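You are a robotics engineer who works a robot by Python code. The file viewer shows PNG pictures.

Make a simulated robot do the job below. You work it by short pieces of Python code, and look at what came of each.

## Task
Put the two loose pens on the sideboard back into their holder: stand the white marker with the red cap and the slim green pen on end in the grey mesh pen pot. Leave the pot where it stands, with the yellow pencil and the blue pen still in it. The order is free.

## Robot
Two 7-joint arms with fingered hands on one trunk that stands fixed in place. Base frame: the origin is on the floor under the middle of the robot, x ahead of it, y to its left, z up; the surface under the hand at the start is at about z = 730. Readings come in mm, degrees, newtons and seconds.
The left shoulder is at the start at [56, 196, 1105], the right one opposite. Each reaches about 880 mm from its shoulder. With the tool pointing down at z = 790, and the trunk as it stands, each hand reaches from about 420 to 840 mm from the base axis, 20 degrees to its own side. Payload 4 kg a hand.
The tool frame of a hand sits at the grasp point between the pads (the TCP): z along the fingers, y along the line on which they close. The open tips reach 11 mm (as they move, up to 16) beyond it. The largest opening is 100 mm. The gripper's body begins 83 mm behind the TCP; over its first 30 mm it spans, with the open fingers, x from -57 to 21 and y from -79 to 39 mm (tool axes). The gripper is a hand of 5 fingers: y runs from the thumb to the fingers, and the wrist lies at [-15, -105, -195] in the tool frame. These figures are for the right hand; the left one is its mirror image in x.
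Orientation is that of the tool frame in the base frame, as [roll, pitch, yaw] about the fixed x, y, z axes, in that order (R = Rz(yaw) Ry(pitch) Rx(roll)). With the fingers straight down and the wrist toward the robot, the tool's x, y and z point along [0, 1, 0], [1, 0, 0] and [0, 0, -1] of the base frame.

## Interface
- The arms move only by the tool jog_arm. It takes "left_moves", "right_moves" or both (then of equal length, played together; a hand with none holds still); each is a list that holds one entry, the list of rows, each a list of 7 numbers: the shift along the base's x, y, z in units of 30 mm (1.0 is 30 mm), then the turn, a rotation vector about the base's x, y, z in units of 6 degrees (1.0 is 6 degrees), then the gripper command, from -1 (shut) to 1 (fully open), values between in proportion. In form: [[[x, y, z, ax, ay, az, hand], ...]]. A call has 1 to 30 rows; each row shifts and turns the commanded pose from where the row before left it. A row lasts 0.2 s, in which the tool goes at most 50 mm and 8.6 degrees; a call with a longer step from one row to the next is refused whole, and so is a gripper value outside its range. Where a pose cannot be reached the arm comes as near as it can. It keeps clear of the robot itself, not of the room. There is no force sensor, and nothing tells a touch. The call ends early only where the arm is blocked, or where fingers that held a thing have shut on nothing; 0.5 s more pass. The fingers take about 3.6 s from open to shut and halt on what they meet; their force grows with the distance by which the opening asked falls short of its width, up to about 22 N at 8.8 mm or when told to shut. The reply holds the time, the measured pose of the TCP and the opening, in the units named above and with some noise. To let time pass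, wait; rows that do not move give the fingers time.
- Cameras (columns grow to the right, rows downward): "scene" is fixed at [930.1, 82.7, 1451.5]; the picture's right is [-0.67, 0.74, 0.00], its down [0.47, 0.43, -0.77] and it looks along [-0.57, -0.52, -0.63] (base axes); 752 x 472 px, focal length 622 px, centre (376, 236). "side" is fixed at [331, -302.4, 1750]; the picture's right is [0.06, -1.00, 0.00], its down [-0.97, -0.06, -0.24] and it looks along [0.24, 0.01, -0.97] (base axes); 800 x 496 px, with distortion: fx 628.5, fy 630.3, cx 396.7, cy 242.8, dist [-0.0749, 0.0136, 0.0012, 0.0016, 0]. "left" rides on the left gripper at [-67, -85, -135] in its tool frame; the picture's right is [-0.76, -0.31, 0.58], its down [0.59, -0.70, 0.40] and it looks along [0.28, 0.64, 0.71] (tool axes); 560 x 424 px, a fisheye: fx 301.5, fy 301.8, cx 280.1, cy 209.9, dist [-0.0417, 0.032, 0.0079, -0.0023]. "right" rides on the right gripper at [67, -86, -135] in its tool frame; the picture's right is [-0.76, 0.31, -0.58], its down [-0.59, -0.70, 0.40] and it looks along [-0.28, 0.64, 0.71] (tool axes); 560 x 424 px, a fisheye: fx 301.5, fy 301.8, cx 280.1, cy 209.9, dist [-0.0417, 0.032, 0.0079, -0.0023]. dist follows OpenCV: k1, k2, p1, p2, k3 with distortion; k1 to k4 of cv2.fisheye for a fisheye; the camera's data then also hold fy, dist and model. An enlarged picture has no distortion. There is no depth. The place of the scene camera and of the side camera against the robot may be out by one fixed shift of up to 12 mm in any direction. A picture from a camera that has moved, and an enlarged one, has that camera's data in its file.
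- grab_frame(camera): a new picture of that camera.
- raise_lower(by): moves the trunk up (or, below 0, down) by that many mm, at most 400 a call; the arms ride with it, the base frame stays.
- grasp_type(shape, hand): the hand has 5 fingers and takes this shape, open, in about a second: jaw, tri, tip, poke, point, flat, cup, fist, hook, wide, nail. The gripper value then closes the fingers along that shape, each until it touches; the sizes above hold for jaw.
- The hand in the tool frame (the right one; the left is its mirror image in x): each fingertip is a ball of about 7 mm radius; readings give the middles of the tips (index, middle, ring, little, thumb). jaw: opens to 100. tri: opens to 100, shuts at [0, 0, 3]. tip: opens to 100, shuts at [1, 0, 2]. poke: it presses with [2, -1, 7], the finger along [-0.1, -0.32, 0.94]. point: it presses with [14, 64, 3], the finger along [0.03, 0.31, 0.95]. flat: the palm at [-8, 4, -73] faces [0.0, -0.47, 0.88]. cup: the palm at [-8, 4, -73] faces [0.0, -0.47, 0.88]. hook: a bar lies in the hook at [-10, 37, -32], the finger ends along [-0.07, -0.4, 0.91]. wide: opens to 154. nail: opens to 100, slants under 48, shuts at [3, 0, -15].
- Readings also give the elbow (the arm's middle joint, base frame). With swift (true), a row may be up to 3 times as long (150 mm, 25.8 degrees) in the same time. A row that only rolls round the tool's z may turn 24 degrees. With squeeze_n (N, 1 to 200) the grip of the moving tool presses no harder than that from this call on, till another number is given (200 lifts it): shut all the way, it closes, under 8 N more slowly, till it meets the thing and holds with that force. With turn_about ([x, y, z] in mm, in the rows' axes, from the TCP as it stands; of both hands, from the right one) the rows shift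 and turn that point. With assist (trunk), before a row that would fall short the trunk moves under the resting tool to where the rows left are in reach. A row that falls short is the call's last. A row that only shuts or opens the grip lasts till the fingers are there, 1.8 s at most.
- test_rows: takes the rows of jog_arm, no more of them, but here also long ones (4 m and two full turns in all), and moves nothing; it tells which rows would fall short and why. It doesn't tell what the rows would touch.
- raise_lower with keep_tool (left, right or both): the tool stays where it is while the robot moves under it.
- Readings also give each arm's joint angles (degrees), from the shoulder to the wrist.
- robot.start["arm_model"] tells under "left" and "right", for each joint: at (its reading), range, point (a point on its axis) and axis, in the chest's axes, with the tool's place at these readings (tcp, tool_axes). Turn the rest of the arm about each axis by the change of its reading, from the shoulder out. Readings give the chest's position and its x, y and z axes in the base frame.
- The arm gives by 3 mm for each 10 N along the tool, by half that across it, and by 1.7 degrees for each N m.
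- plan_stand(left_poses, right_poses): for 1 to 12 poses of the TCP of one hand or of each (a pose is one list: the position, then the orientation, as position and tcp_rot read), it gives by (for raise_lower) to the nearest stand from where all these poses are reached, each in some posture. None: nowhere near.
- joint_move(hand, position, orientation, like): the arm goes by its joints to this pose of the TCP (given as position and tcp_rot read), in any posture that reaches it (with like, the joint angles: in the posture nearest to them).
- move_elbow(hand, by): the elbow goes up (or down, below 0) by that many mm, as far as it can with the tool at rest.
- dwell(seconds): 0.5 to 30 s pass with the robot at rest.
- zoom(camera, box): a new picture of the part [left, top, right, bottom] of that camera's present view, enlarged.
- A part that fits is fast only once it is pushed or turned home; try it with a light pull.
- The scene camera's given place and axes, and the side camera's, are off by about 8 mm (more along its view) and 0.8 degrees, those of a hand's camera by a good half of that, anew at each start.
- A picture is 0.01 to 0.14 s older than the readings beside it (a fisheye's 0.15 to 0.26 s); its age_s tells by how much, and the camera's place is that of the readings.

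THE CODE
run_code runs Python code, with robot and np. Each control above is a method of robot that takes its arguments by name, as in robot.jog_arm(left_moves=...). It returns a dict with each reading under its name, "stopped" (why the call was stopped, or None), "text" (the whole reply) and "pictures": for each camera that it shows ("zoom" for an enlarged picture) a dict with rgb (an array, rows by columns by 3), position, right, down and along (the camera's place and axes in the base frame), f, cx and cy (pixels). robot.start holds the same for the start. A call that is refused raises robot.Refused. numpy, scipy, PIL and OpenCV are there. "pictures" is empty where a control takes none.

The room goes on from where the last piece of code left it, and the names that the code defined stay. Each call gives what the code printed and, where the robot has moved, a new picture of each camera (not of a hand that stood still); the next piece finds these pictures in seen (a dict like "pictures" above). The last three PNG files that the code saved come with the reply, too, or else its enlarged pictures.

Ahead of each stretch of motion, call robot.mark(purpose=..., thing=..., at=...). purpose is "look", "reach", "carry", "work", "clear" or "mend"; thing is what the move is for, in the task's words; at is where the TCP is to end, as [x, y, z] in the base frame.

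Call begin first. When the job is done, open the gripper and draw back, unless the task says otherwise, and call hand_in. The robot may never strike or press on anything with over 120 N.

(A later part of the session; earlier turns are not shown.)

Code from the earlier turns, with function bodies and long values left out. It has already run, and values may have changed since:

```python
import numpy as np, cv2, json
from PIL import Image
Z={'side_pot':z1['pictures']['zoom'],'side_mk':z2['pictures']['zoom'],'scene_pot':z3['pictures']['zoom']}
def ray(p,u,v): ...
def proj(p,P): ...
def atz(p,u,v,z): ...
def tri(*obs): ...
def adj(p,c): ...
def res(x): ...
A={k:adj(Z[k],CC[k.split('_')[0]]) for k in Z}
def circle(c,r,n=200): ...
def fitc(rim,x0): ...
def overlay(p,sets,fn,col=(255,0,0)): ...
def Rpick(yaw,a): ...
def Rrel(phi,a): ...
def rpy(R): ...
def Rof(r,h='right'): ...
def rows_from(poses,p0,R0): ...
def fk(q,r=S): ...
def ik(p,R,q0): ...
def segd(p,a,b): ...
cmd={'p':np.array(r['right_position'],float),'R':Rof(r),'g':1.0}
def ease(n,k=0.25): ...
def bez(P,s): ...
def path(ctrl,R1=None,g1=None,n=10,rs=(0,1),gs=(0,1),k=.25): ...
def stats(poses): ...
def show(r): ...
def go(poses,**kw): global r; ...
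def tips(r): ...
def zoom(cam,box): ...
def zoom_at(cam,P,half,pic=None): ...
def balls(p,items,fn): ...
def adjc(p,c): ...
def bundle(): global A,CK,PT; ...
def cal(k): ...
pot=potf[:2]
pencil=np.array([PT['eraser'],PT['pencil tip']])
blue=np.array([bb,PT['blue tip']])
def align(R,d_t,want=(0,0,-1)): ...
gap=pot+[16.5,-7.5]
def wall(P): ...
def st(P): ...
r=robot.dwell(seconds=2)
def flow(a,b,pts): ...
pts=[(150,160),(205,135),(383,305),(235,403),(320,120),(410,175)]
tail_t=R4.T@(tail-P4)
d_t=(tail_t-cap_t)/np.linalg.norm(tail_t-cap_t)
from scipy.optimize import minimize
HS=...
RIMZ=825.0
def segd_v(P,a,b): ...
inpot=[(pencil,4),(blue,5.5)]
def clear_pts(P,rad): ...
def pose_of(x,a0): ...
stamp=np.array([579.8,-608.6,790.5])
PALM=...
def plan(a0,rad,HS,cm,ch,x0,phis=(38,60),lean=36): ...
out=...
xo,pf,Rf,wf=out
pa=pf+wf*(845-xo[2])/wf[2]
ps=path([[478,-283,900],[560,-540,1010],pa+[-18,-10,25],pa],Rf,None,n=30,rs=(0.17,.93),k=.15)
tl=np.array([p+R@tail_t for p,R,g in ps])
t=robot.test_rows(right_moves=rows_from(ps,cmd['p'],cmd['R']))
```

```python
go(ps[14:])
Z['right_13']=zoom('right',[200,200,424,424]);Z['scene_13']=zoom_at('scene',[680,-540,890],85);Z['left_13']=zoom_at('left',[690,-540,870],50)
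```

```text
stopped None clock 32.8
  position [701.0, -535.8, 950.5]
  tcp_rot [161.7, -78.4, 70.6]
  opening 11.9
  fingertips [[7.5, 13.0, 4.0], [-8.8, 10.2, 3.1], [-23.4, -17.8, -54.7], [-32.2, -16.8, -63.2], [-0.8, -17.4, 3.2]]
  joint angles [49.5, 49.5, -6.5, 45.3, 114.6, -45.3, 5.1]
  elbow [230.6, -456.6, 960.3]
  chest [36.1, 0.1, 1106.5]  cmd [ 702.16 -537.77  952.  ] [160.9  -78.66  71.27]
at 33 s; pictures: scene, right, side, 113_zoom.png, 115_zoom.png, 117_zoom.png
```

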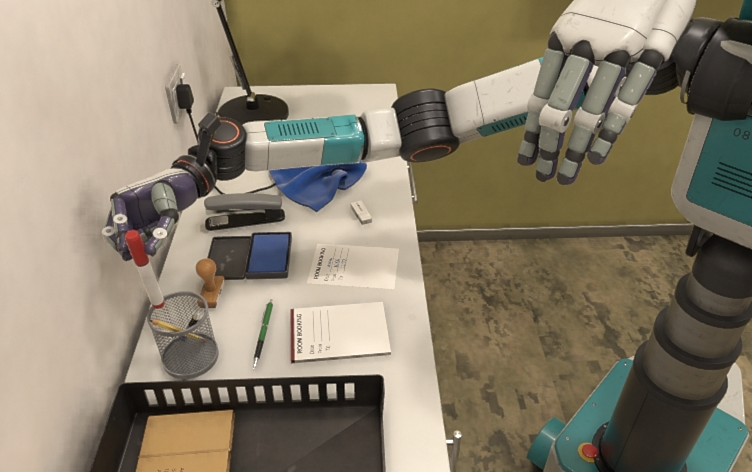

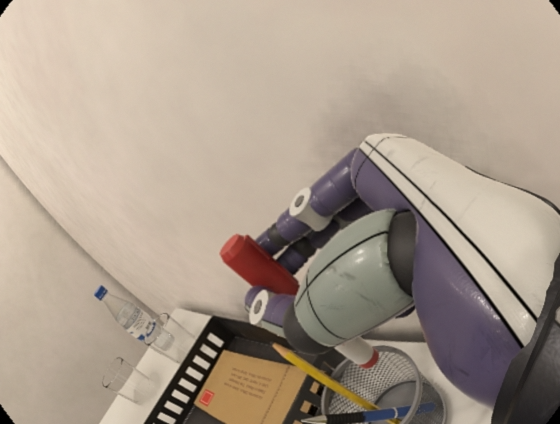

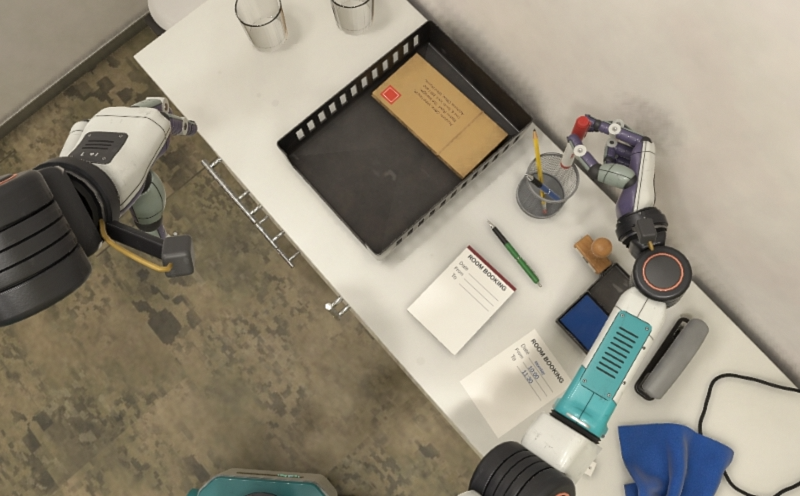

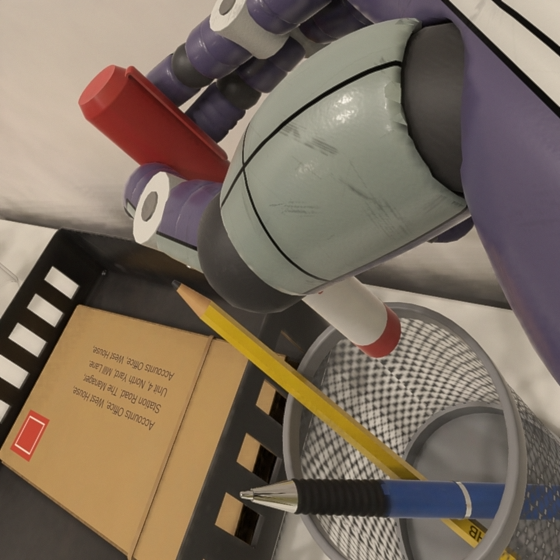

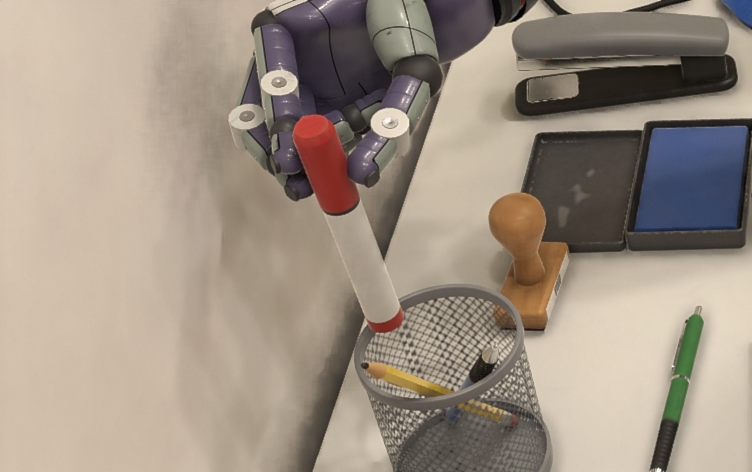

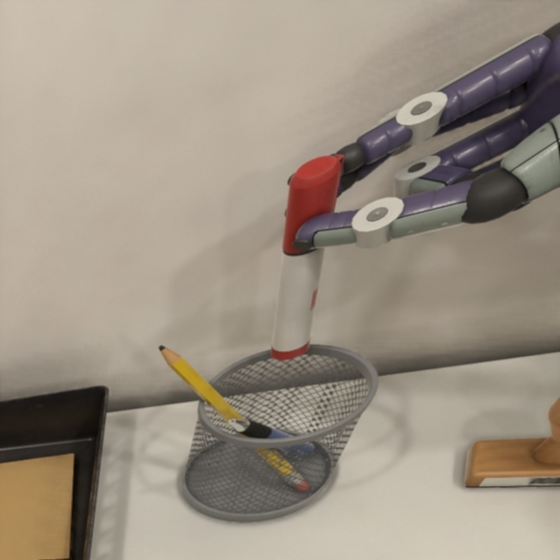

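```python
Z['side_13']=zoom('side',[505,100,685,280])
P4=np.array(r['right_position']);R4=Rof(r)
tl,e=tri((cal('scene_13'),387,321),(cal('left_13'),290,350),(cal('right_13'),381,339));print(tl,e,P4+R4@tail_t)
print('pencil',tri((cal('scene_13'),361,365),(cal('left_13'),159,347),(cal('right_13'),172,283)),'blue',tri((cal('scene_13'),497,347),(cal('left_13'),228,420),(cal('right_13'),239,494)))
Q=P4+HS[:,:3]@R4.T;it=[(q,h,(0,255,0)) for q,h in zip(Q,HS[:,3])]+[(q,h,(255,0,0)) for q,h in zip(P4+PALM[:,:3]@R4.T,PALM[:,3])]
balls(cal('side_13'),it,'a.png');balls(cal('scene_13'),it,'b.png');Image.fromarray(Z['side_13']['rgb']).save('c.png')
print('wall clearance',(wall(Q)-HS[:,3]).round(0))
print('socket',tri((A['scene'],179,66),(A['right'],412,381)),tri((A['scene'],168,84),(A['right'],424,423)))
```

```text
[ 694.1 -539.9  839.8] [1.5, 1.6, 0.2] [ 695.02 -536.16  843.53]
pencil (array([ 732.4, -483. ,  879. ]), [1.7, 2.5, 0.9]) blue (array([ 671.5, -476.9,  849. ]), [0.8, 1.3, 0.8])
wall clearance [42. 31. 43. 30. 22.  7. 71. 79. 77. 70. 63. 21. 19. 64. 48. 25. 23. 47. 61. 26. 43. 63. 75. 93.]
socket (array([ 399.1, -881.6,  979.4]), [11.6, 11.6]) (array([  350.9, -1046.9,   898.8]), [12.1, 12.1])
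at 33 s; pictures: a.png, b.png, c.png
```

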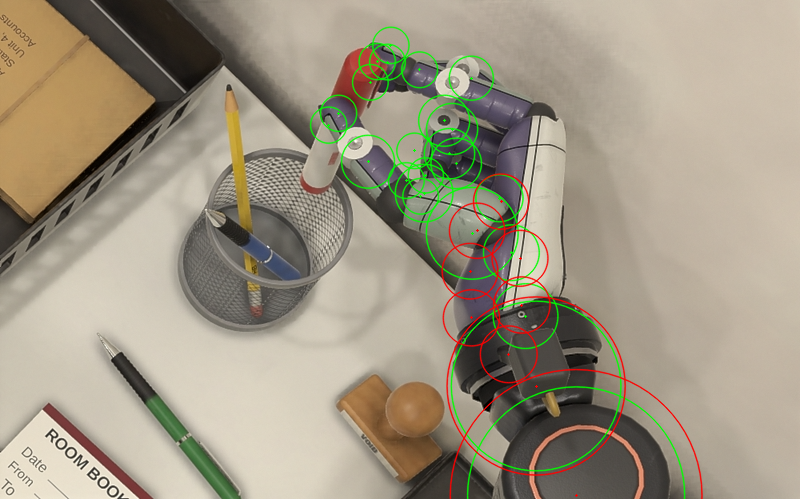

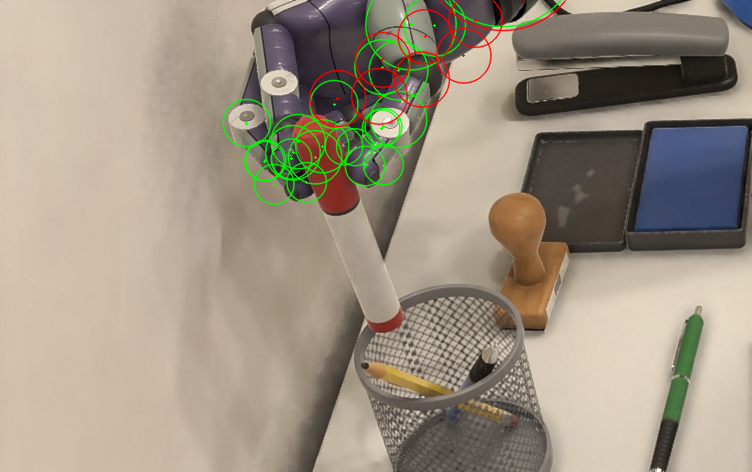

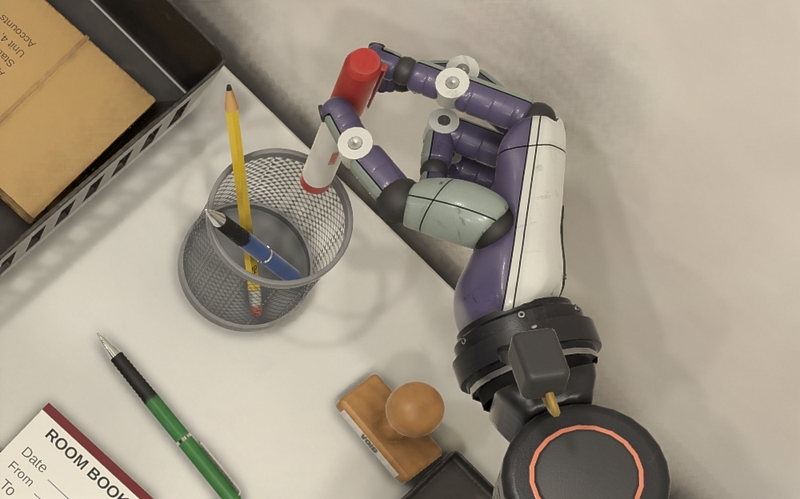

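```python
off=np.array([1.5,3,0])
ps=path([cmd['p']+off+wf*25,pf+off],None,None,n=10,k=.35);stats(ps);go(ps)
Z['side_14']=zoom('side',[495,110,655,280]);Z['scene_14']=zoom_at('scene',[660,-550,830],70);Z['left_14']=zoom_at('left',[670,-560,820],42)
```

```text
rows 10 max step 13.798688315854884 1.534850097749027e-14
stopped None clock 35.0
  position [697.6, -536.2, 861.1]
  tcp_rot [161.7, -78.7, 70.5]
  opening 11.9
  fingertips [[7.5, 13.0, 4.0], [-8.8, 10.2, 3.1], [-23.4, -17.8, -54.7], [-32.2, -16.8, -63.2], [-0.8, -17.4, 3.2]]
  joint angles [52.3, 42.3, -0.5, 26.7, 117.2, -51.5, -14.9]
  elbow [255.5, -426.5, 947.1]
  chest [35.9, -0.2, 1106.9]  cmd [ 698.18 -539.43  861.47] [160.9  -78.66  71.27]
at 35 s; pictures: scene, right, side, 121_zoom.png, 123_zoom.png, 125_zoom.png
```

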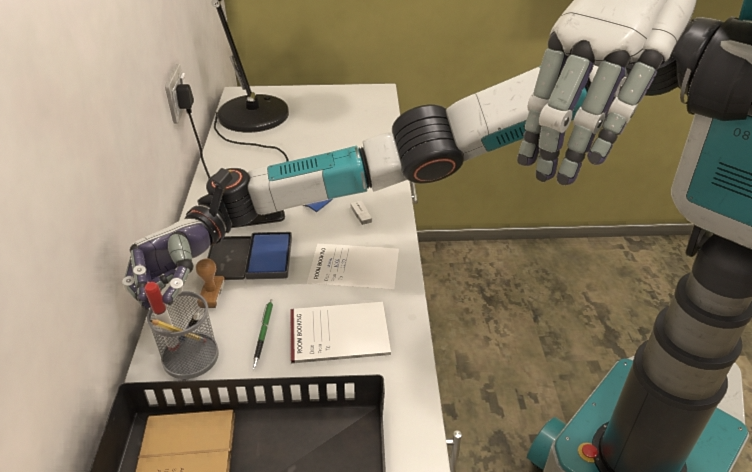

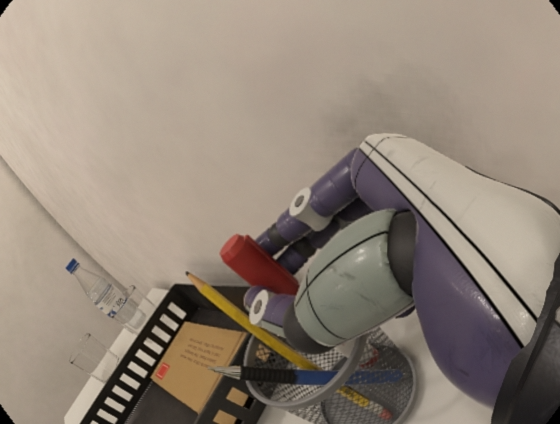

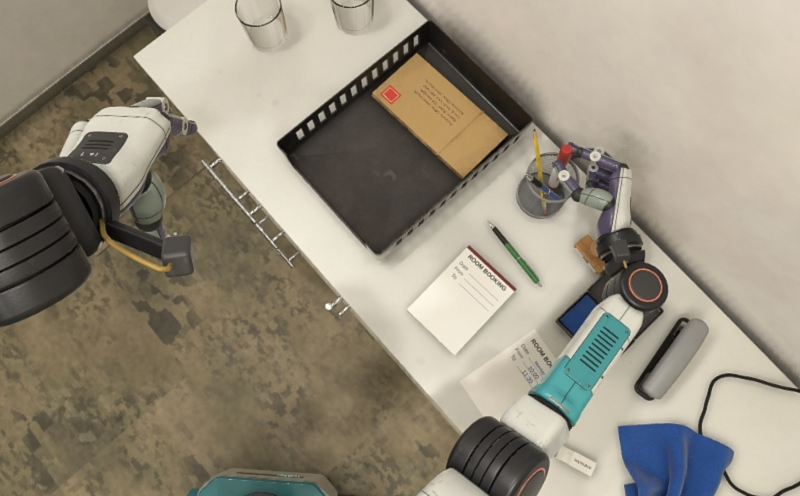

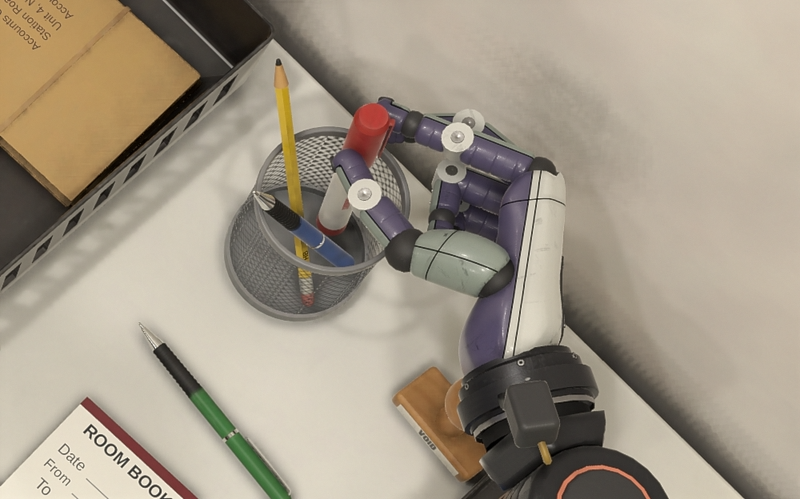

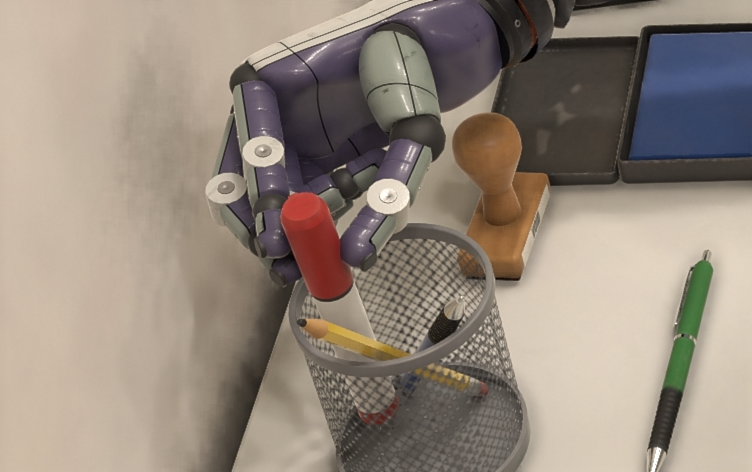

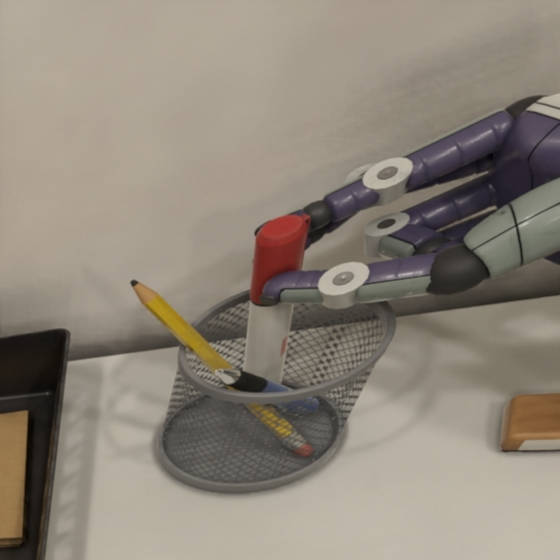

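```python
print(tri((cal('scene_14'),379,411),(cal('side_14'),331,224)))
p=cmd['p']+wf*8
go([(cmd['p']+wf*5,cmd['R'],-1),(p,cmd['R'],-1)])
robot.mark(purpose='clear',thing='white marker with the red cap',at=[690,-535,925])
ps=[(cmd['p'],cmd['R'],-0.36)];cmd_g=cmd['g'];cmd['g']=-0.36
ps+=path([cmd['p']+[0,0,45],[690,-535,925]],None,None,n=5,k=.45);cmd['g']=cmd_g
go(ps)
Z['side_15']=zoom('side',[495,110,655,280]);Z['scene_15']=zoom_at('scene',[660,-550,830],70);Z['left_15']=zoom_at('left',[670,-560,820],42)
```

```text
(array([ 691.6, -540.9,  750.7]), [0.5, 0.5])
stopped None clock 35.8
  position [697.3, -537.8, 853.7]
  tcp_rot [161.7, -78.7, 70.5]
  opening 13.7
  fingertips [[7.5, 13.0, 4.0], [-8.8, 10.2, 3.1], [-23.4, -17.8, -54.7], [-32.2, -16.8, -63.2], [-0.8, -17.4, 3.2]]
  joint angles [54.1, 41.8, 0.0, 22.6, 117.4, -53.0, -18.0]
  elbow [262.7, -424.5, 954.8]
  chest [35.9, -0.1, 1106.9]  cmd [ 697.69 -539.84  853.5 ] [160.9  -78.66  71.27]
stopped None clock 38.5
  position [690.3, -532.8, 924.7]
  tcp_rot [162.1, -78.5, 70.2]
  opening 32.0
  fingertips [[8.5, 22.8, 4.1], [-8.8, 23.1, 3.2], [-23.1, -17.3, -40.9], [-33.2, -15.6, -49.0], [-0.2, -24.1, 3.0]]
  joint angles [44.4, 49.3, -5.0, 47.4, 117.8, -44.0, 2.3]
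  elbow [214.6, -453.9, 943.0]
  chest [35.7, -0.2, 1107.0]  cmd [ 690. -535.  925.] [160.9  -78.66  71.27]
at 38 s; pictures: scene, right, side, 129_zoom.png, 131_zoom.png, 133_zoom.png
```

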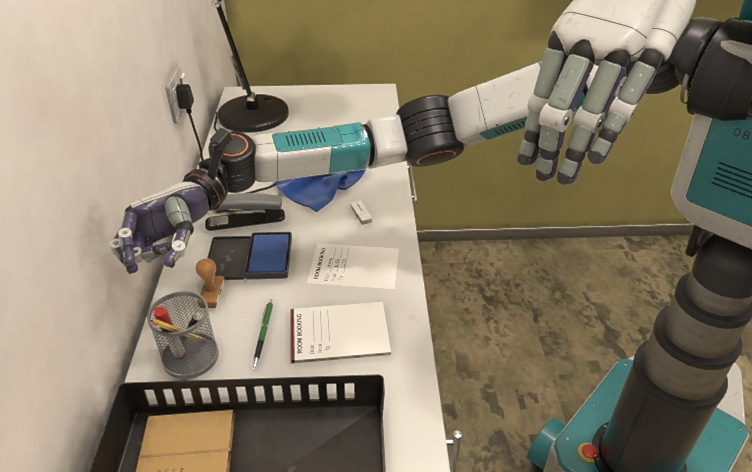

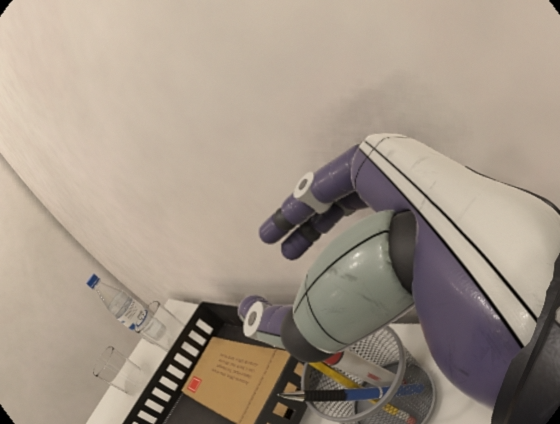

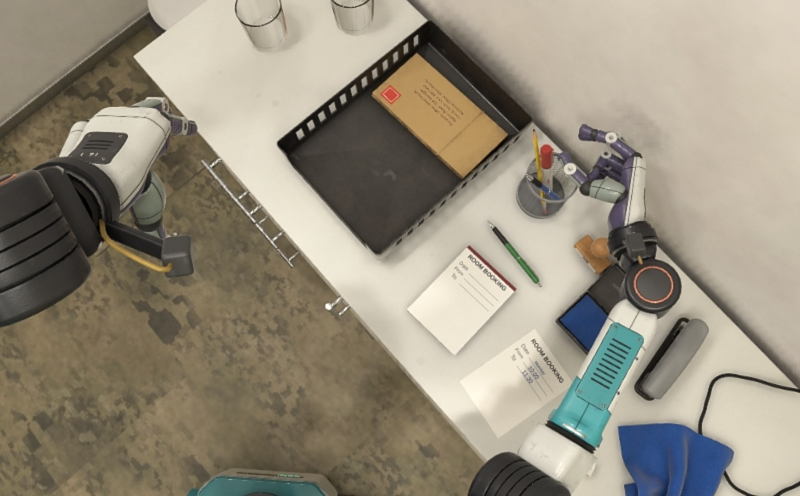

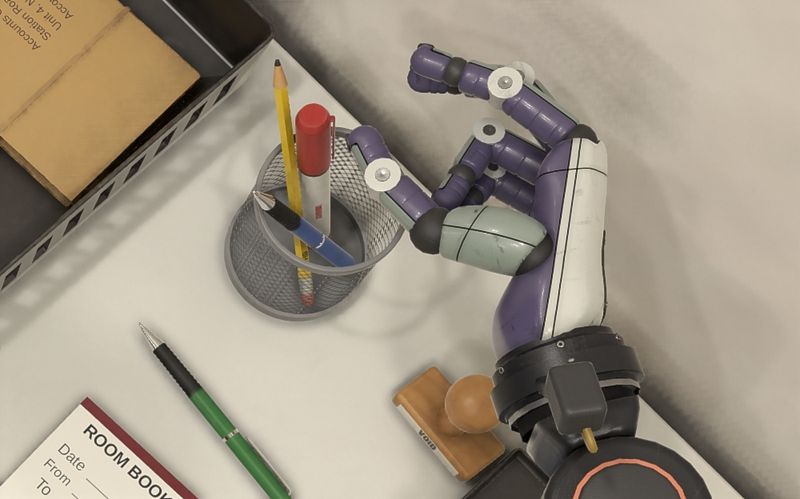

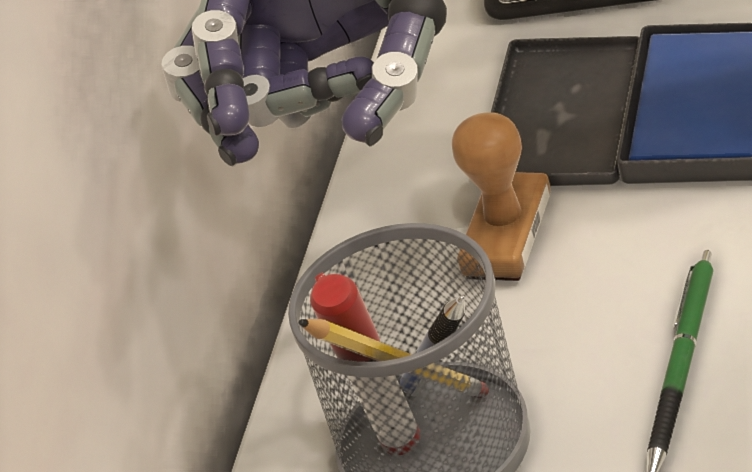

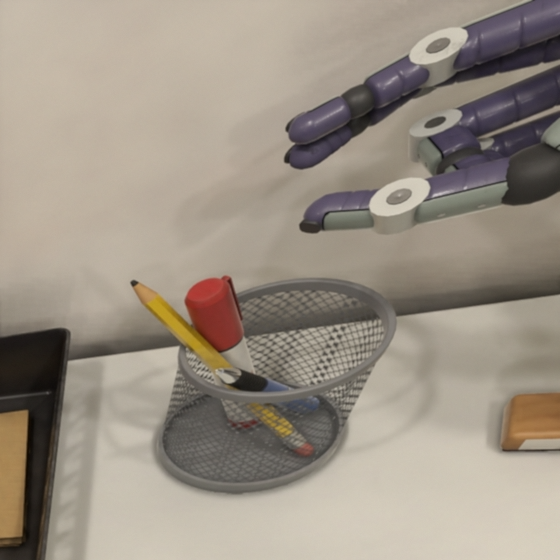

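```python
mtop=tri((cal('side_15'),314,117),(cal('scene_15'),331,291),(cal('left_15'),205,290));mbot=tri((cal('scene_15'),401,440),(cal('left_15'),243,419));print(mtop,mbot)
mkr=np.array([mbot[0],mtop[0]]);inpot.append((mkr,9))
ug=PT['pen tip']-PT['pen click'];ug[2]=0;print(np.linalg.norm(ug));ug/=np.linalg.norm(ug);yawg=np.degrees(np.arctan2(ug[1],ug[0]))
Gg=PT['pen click']+96*ug;Gg[2]=735;Rn=Rpick(yawg,0);yg=Rn[:,1];print(yawg,Gg,'pot rel',(pot-Gg[:2])@ug[:2],(pot-Gg[:2])@yg[:2])
robot.mark(purpose='reach',thing='slim green pen',at=[float(Gg[0]),float(Gg[1]),728])
cmd['g']=1.0
ph=Gg+[0,0,75]-8*yg
ps=path([[640,-490,935],ph+[0,0,90],ph],Rn,-0.5,n=15,rs=(0,.9));stats(ps)
G=np.linspace(1,-0.5,16)[1:];ps=[(p,R,g) for (p,R,_),g in zip(ps,G)]
print([round(float(clear_pts(np.r_[p+HS[:,:3]@R.T,[p+R@[0,(g+1)*25+8,0]]],np.r_[HS[:,3],9]).min())) for p,R,g in ps])
t=robot.test_rows(right_moves=rows_from(ps,cmd['p'],cmd['R']));print(t['text'])
if t['text'].startswith('every row'):
    r=robot.grasp_type(shape='nail',hand='right');show(r)
    go(ps);print(tips(r))
    Z['right_16']=zoom('right',[180,150,400,370]);Z['scene_16']=zoom_at('scene',Gg+[0,0,80],70)
```

```text
(array([ 709. , -505. ,  862.5]), [0.4, 1.3, 1.7]) (array([ 688.5, -532.4,  733.6]), [2.2, 2.2])
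141.90704375660258
39.92800734478077 [ 595.75 -463.86  735.  ] pot rel 25.3155892933238 99.00229500851462
rows 15 max step 17.635943529406966 7.945641220388424
[14, 24, 38, 48, 51, 51, 48, 42, 38, 37, 31, 30, 32, 28, 27]
every row is in reach
right fingertips at the last pose, as now bent (base frame): [[612.0, -468.0, 805.0], [598.0, -480.0, 805.0], [562.0, -458.0, 850.0], [555.0, -465.0, 858.0], [575.0, -438.0, 806.0]]
stopped None clock 39.4
  position [690.4, -533.1, 924.7]
  tcp_rot [161.5, -78.6, 70.8]
  opening 84.5
  fingertips [[1.0, 55.0, -1.5], [-9.0, -10.8, -28.0], [-23.1, -17.3, -40.9], [-33.2, -15.6, -49.0], [-0.1, -56.9, 2.8]]
  joint angles [44.4, 49.3, -4.9, 47.3, 117.8, -44.0, 2.2]
  elbow [214.6, -453.9, 943.0]
  chest [35.8, -0.2, 1106.9]  cmd [ 690. -535.  925.] [160.9  -78.66  71.27]
stopped None clock 43.0
  position [589.5, -455.9, 809.9]
  tcp_rot [-180.0, 0.0, 39.9]
  opening 27.8
  fingertips [[2.9, 20.5, -14.0], [-8.8, -10.6, -32.1], [-23.1, -17.3, -40.9], [-33.2, -15.6, -49.0], [1.9, -22.4, -15.1]]
  joint angles [53.0, 59.9, -45.9, 91.9, 34.4, -83.9, 73.4]
  elbow [206.4, -482.0, 986.5]
  chest [35.8, -0.2, 1106.9]  cmd [ 590.62 -457.73  810.  ] [180.     0.    39.93]
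[[ 604.87 -469.77  823.9 ]
 [ 575.95 -453.41  842.  ]
 [ 560.68 -457.45  850.8 ]
 [ 554.02 -465.23  858.9 ]
 [ 576.59 -437.5   825.  ]]
at 43 s; pictures: scene, right, side, 138_zoom.png, 140_zoom.png
```

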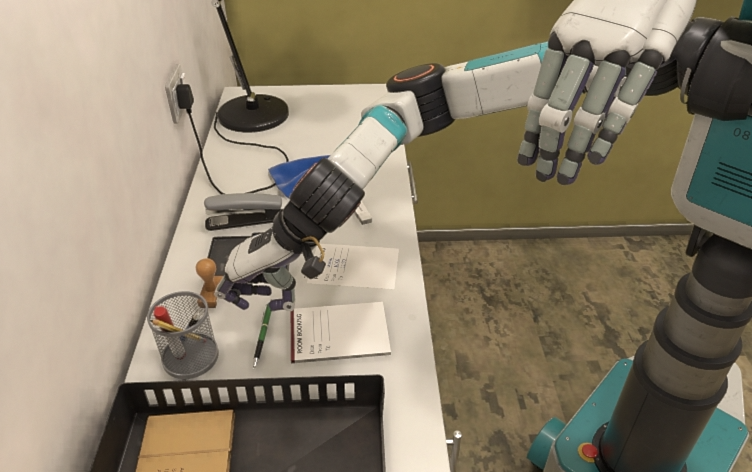

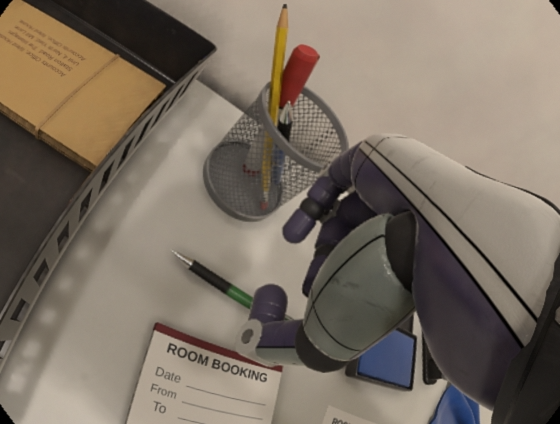

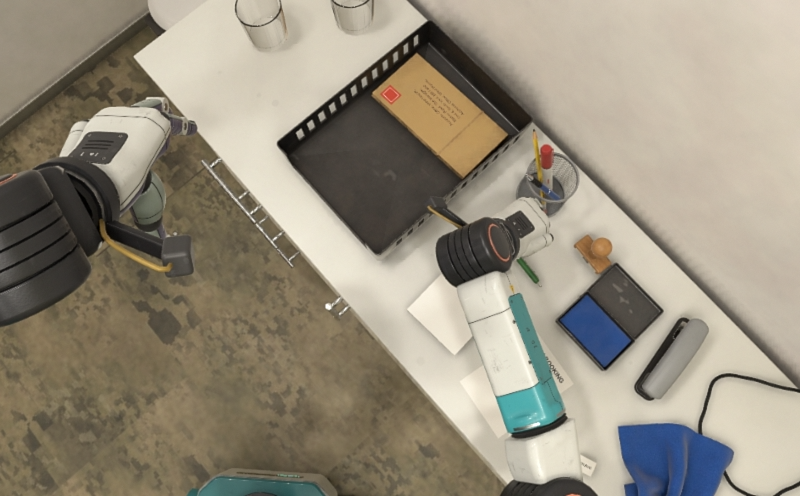

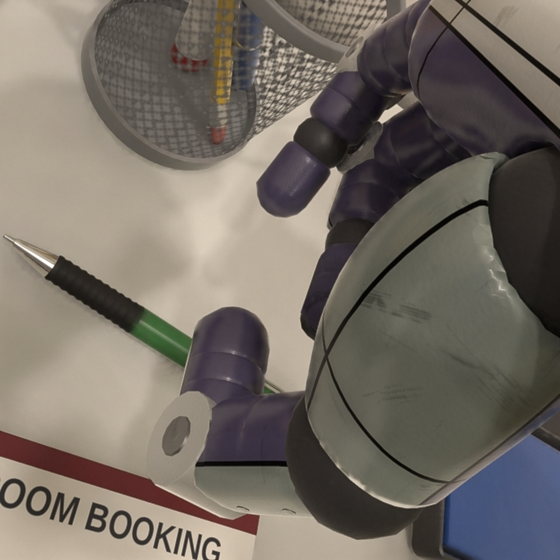

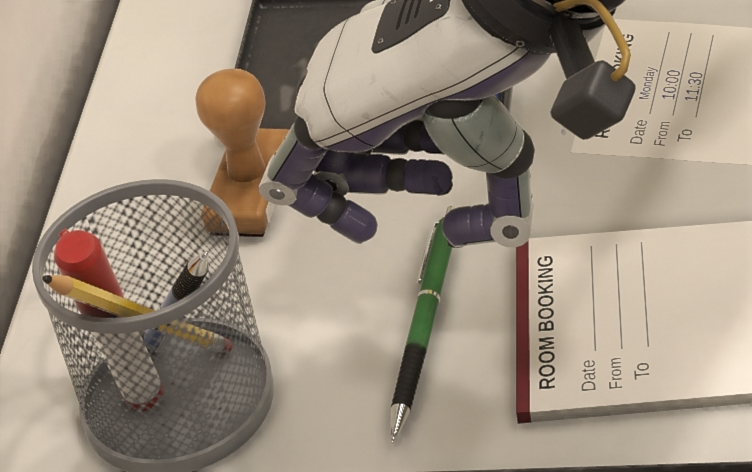

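```python
P4=np.array(r['right_position']);R4=Rof(r);cr,cs=cal('right_16'),cal('scene_16')
for nm,a,b in(('thumb IP',(175,434),(511,231)),('index PIP',(354,45),(278,192)),('index DIP',(321,141),(335,210)),('index tip',(283,191),(360,226)),('thumb tip',(231,344),(463,227))):
    X,e=tri((cr,*a),(cs,*b));print(nm,R4.T@(X-P4),e)
for nm,a,b in(('pen tip',(3,235),(393,441)),('cone base',(54,268),(401,405)),('grip end',(136,319),(416,345))):
    X,e=tri((cr,*a),(cs,*b));Y=atz(cr,*a,734.5);print(nm,X,e,'along',(X-PT['pen click'])@ug,'across',(X-Gg)@yg,'| hand cam only',(Y-Gg)@yg)
print('dia',np.linalg.norm(atz(cr,143,308,735)-atz(cr,130,332,735)),np.linalg.norm(atz(cs,406,344,735)-atz(cs,427,347,735)))
Z['scene_16b']=zoom_at('scene',P4+[0,0,18],28)
```

```text
thumb IP [  7.93 -43.94 -18.2 ] [0.3, 0.3]
index PIP [ 12.13  49.25 -40.5 ] [0.2, 0.2]
index DIP [  4.8   29.96 -25.4 ] [1.4, 1.4]
index tip [  2.21  21.53 -12.5 ] [0.5, 0.5]
thumb tip [  1.74 -21.88 -13.8 ] [0.8, 0.8]
pen tip [ 630.4 -434.4  735. ] [0.2, 0.2] along 141.47822755706957 across -0.3561152650029034 | hand cam only 0.08342950837931648
cone base [ 615.6 -447.   735.3] [0.1, 0.1] along 122.0418357934932 across -0.19278978389267526 | hand cam only 0.045131395537254204
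grip end [ 590.6 -467.2  738. ] [0.2, 0.2] along 89.90569200073055 across -0.7480033742178175 | hand cam only 0.5932336553275271
dia 9.655879724885716 9.897914080693518
at 43 s; pictures: 143_zoom.png
```

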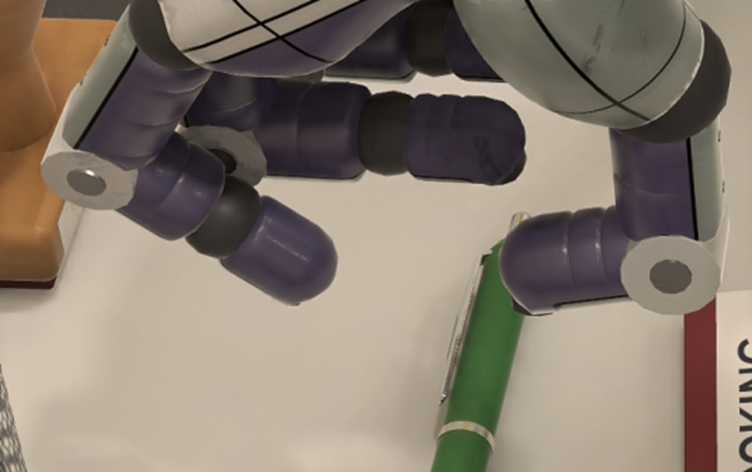

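```python
robot.mark(purpose='reach',thing='slim green pen',at=[float(Gg[0]-2),float(Gg[1]-2),724])
pn=Gg-2.5*ug+1.5*yg;pn[2]=725.0
ps=path([pn+[0,0,45]-2*yg,pn+[0,0,20],pn],None,-0.6,n=9,gs=(0,.3),k=.4);stats(ps);go(ps)
Tn=tips(r);print(Tn[[0,4]],'across',((Tn-Gg)@yg)[[0,4]],'along',((Tn-PT['pen click'])@ug)[[0,4]])
Z['right_17']=zoom('right',[210,190,360,340]);Z['scene_17']=zoom_at('scene',Gg+[0,0,22],34)
```

```text
rows 9 max step 15.740887348453038 5.619567830510213e-15
stopped None clock 45.2
  position [594.2, -465.2, 723.0]
  tcp_rot [-180.0, 0.0, 39.9]
  opening 20.1
  fingertips [[2.9, 17.3, -15.6], [-9.4, -11.9, -32.2], [-23.0, -15.4, -41.1], [-33.0, -16.9, -47.8], [3.2, -17.9, -14.9]]
  joint angles [48.2, 56.2, -49.2, 83.2, 29.8, -73.3, 75.8]
  elbow [209.0, -466.4, 960.5]
  chest [35.8, -0.2, 1107.0]  cmd [ 594.8  -466.62  725.  ] [180.     0.    39.93]
[[ 607.52 -476.61  738.6 ]
 [ 585.17 -449.42  737.9 ]] across [ 17.33 -17.87] along [96.84 97.16]
at 45 s; pictures: scene, right, side, 145_zoom.png, 147_zoom.png
```

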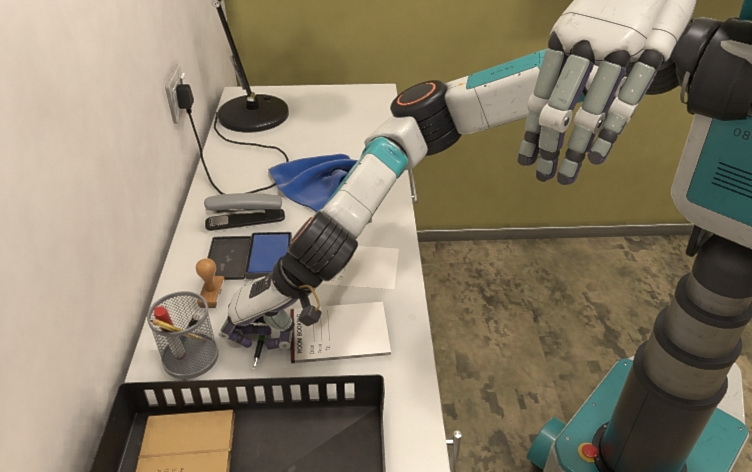

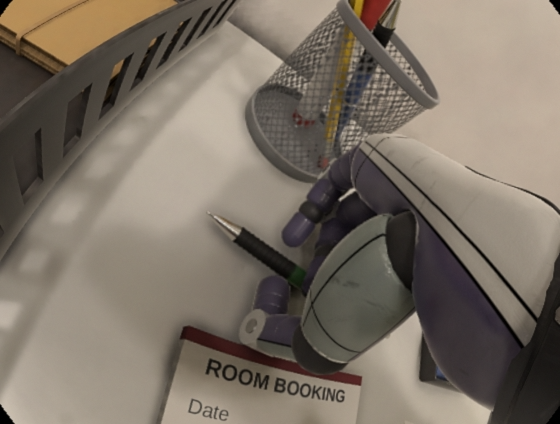

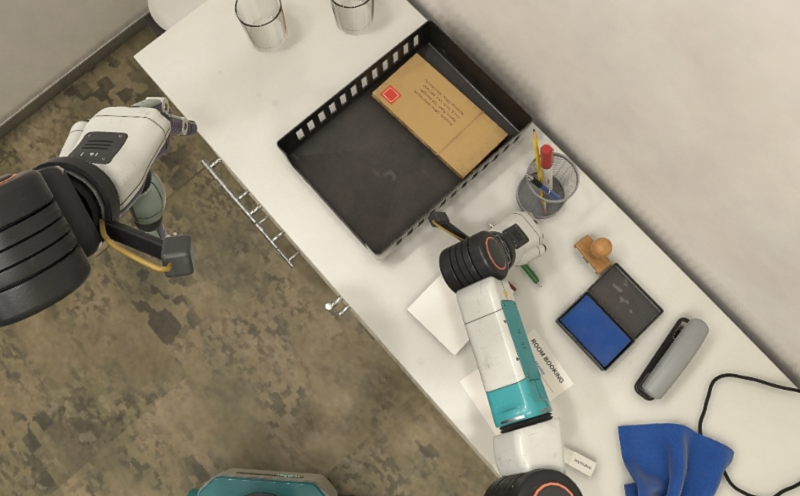

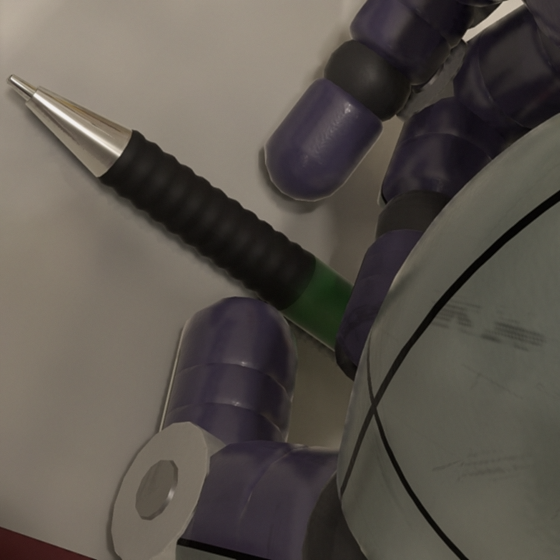

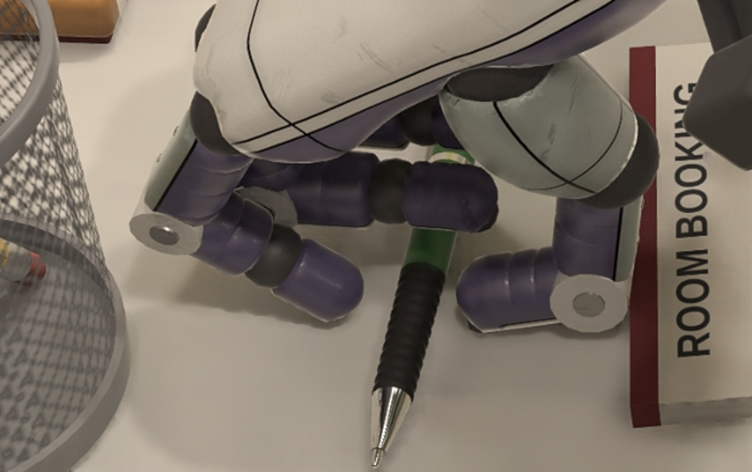

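```python
p=cmd['p']+[0,0,-1.5]
go([(p,cmd['R'],cmd['g']),(p,cmd['R'],-1.0),(p,cmd['R'],-1.0)],squeeze_n=5)
Tn=tips(r);print(Tn[[0,4]],'across',((Tn-Gg)@yg)[[0,4]],'along',((Tn-PT['pen click'])@ug)[[0,4]])
Z['right_18']=zoom('right',[210,190,360,340]);Z['scene_18']=zoom_at('scene',Gg+[0,0,22],34)
```

```text
stopped None clock 47.1
  position [595.7, -465.2, 723.6]
  tcp_rot [-180.0, 0.0, 39.9]
  opening 3.6
  fingertips [[5.2, 7.9, -16.0], [-9.4, -14.7, -39.0], [-22.9, -17.8, -46.6], [-32.6, -17.7, -55.5], [3.0, -11.0, -15.9]]
  joint angles [48.2, 56.1, -49.2, 83.0, 29.8, -73.2, 75.8]
  elbow [209.6, -466.7, 957.6]
  chest [35.8, -0.2, 1107.0]  cmd [ 594.8  -466.62  723.5 ] [180.     0.    39.93]
[[ 604.76 -467.93  739.6 ]
 [ 590.95 -454.84  739.5 ]] across [  8.89 -10.01] along [100.3   98.11]
at 47 s; pictures: scene, right, side, 150_zoom.png, 152_zoom.png
```

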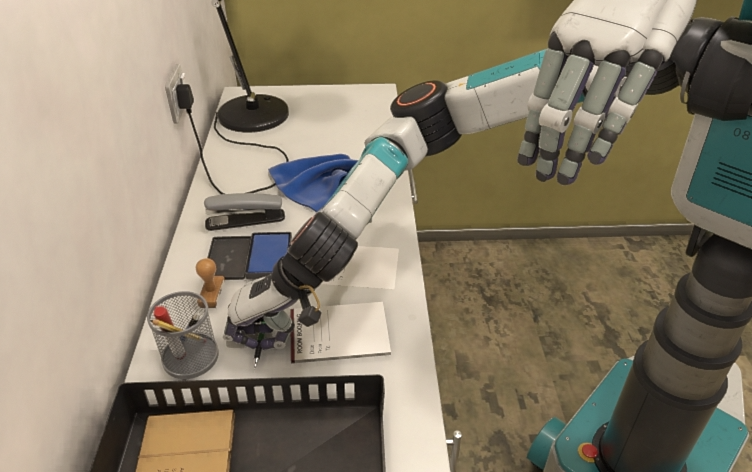

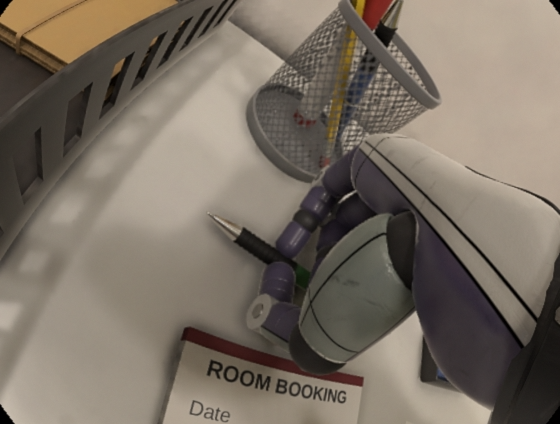

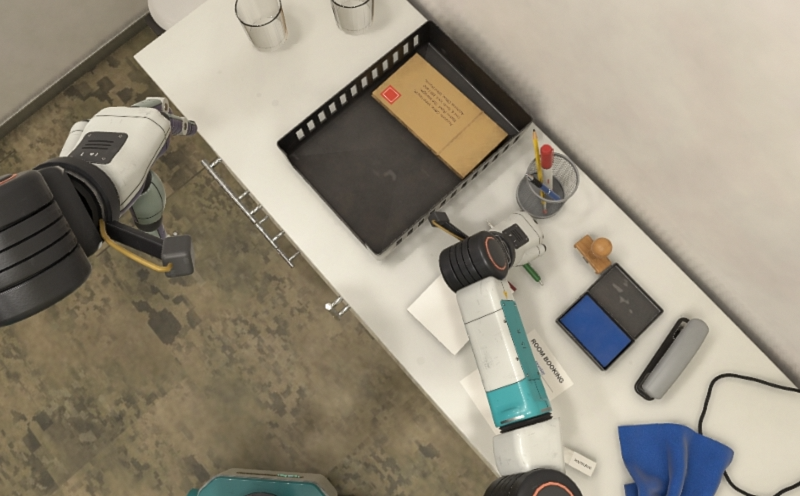

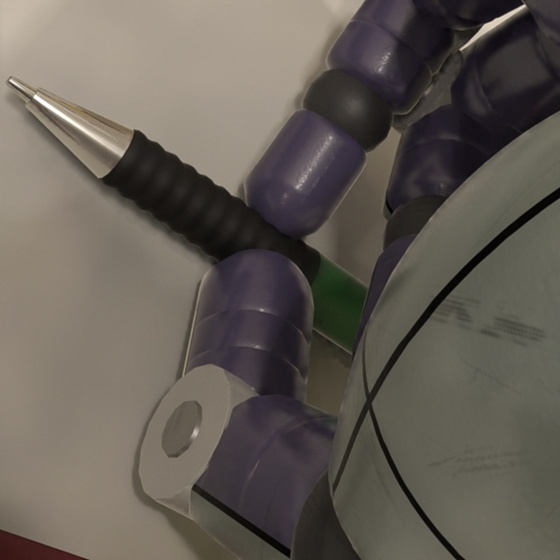

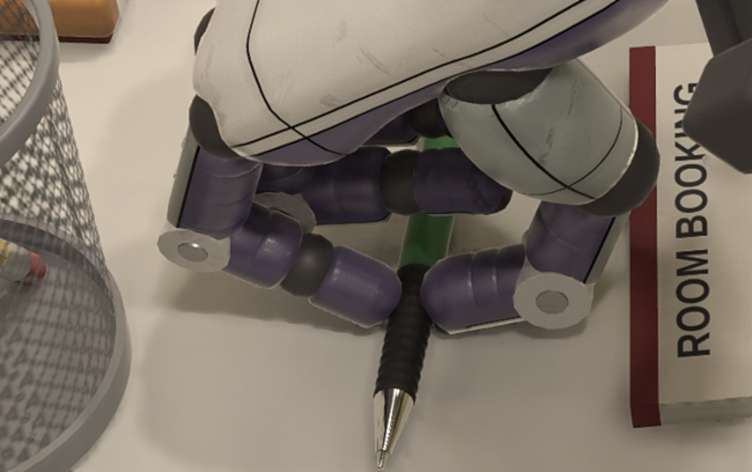

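```python
robot.mark(purpose='carry',thing='slim green pen',at=[680,-520,870])
p=cmd['p']
go([(p+[0,0,z],cmd['R'],-1.0) for z in(5,13,21,28)])
Z['right_19']=zoom('right',[210,190,360,340]);Z['scene_19']=zoom_at('scene',Gg+[-10,-10,35],45);Z['side_19']=zoom_at('side',Gg+[-20,-20,25],50)
```

```text
stopped None clock 48.2
  position [595.0, -465.5, 751.4]
  tcp_rot [-180.0, 0.0, 39.9]
  opening 1.2
  fingertips [[4.9, 7.6, -15.9], [-7.8, -15.5, -47.8], [-23.2, -19.3, -52.9], [-31.7, -17.2, -61.7], [3.2, -11.1, -15.3]]
  joint angles [49.5, 57.6, -48.0, 85.9, 31.3, -76.3, 74.8]
  elbow [207.3, -474.7, 967.7]
  chest [35.7, -0.1, 1107.0]  cmd [ 594.8  -466.62  751.5 ] [180.     0.    39.93]
at 48 s; pictures: scene, right, side, 155_zoom.png, 157_zoom.png, 159_zoom.png
```

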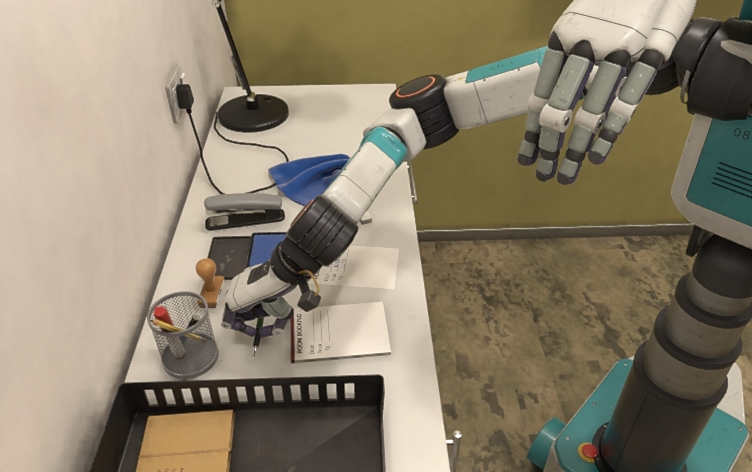

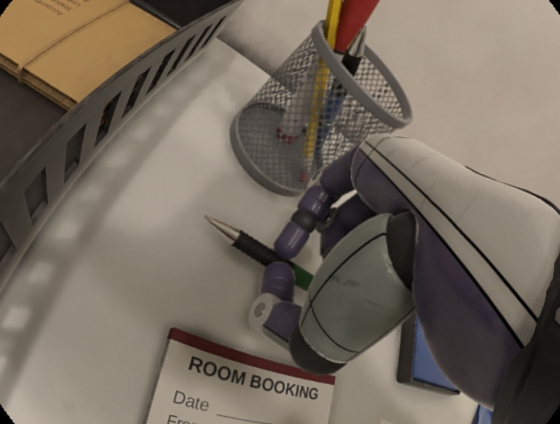

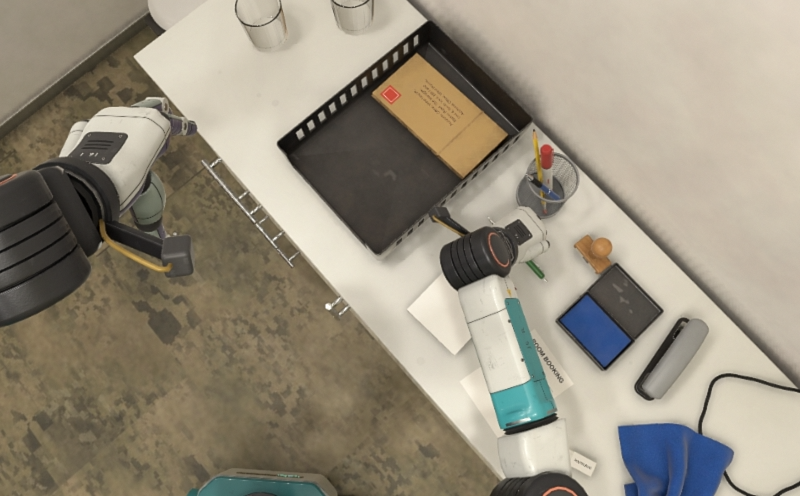

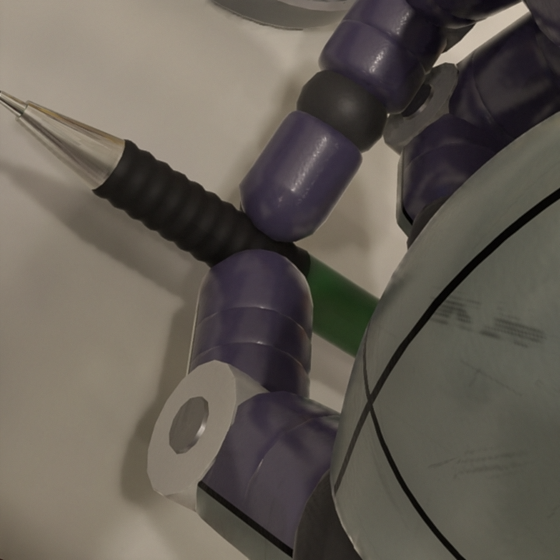

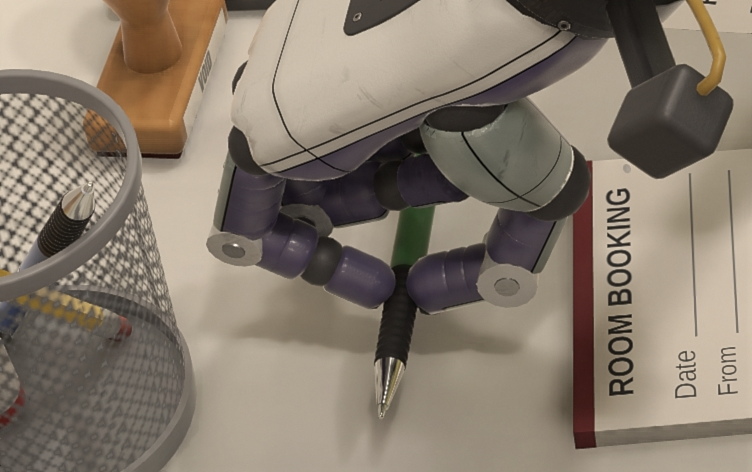

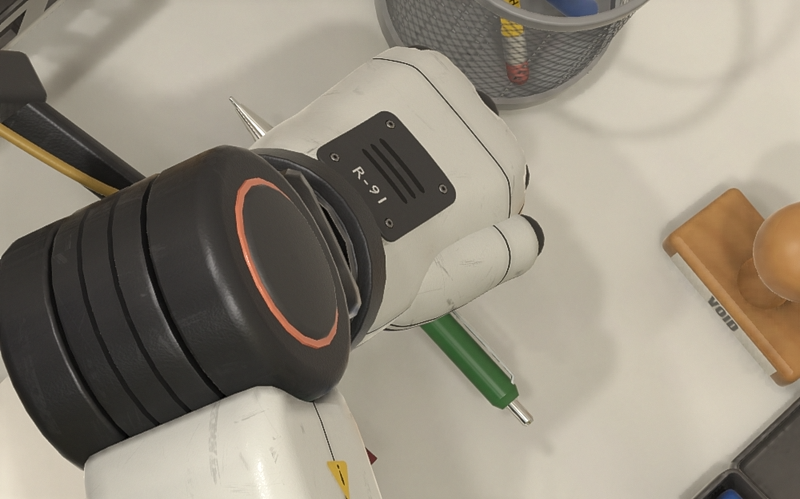

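```python
P4=np.array(r['right_position']);R4=Rof(r)
tp,e=tri((cal('side_19'),230,97),(cal('scene_19'),381,417),(adjc(seen['right'],CK['right']),204.5,215));print(tp,e)
o_,d_=ray(cal('side_19'),529,422)
ge,e=tri((cal('right_19'),300,277),(cal('scene_19'),409,262));cb,e2=tri((cal('right_19'),109,165),(cal('scene_19'),391,363));print(ge,e,cb,e2)
Z['left_19']=zoom_at('left',Gg+[-20,-20,25],45)
Z['right_20']=zoom('right',[210,190,360,340]);print(flow('right_19','right_20',[(25,107),(122,142),(97,188),(190,424),(340,110)]).T)
```

```text
[ 629.  -431.   761.6] [0.7, 0.2, 0.7]
[ 591.2 -464.2  767.5] [0.5, 0.5] [ 615.5 -443.1  762.5] [0.1, 0.1]
[[ 0.11  0.03  0.15 -0.05  0.09]
 [ 0.09  0.1  -0.04  0.06 -0.06]]
at 48 s; pictures: 162_zoom.png, 163_zoom.png
```

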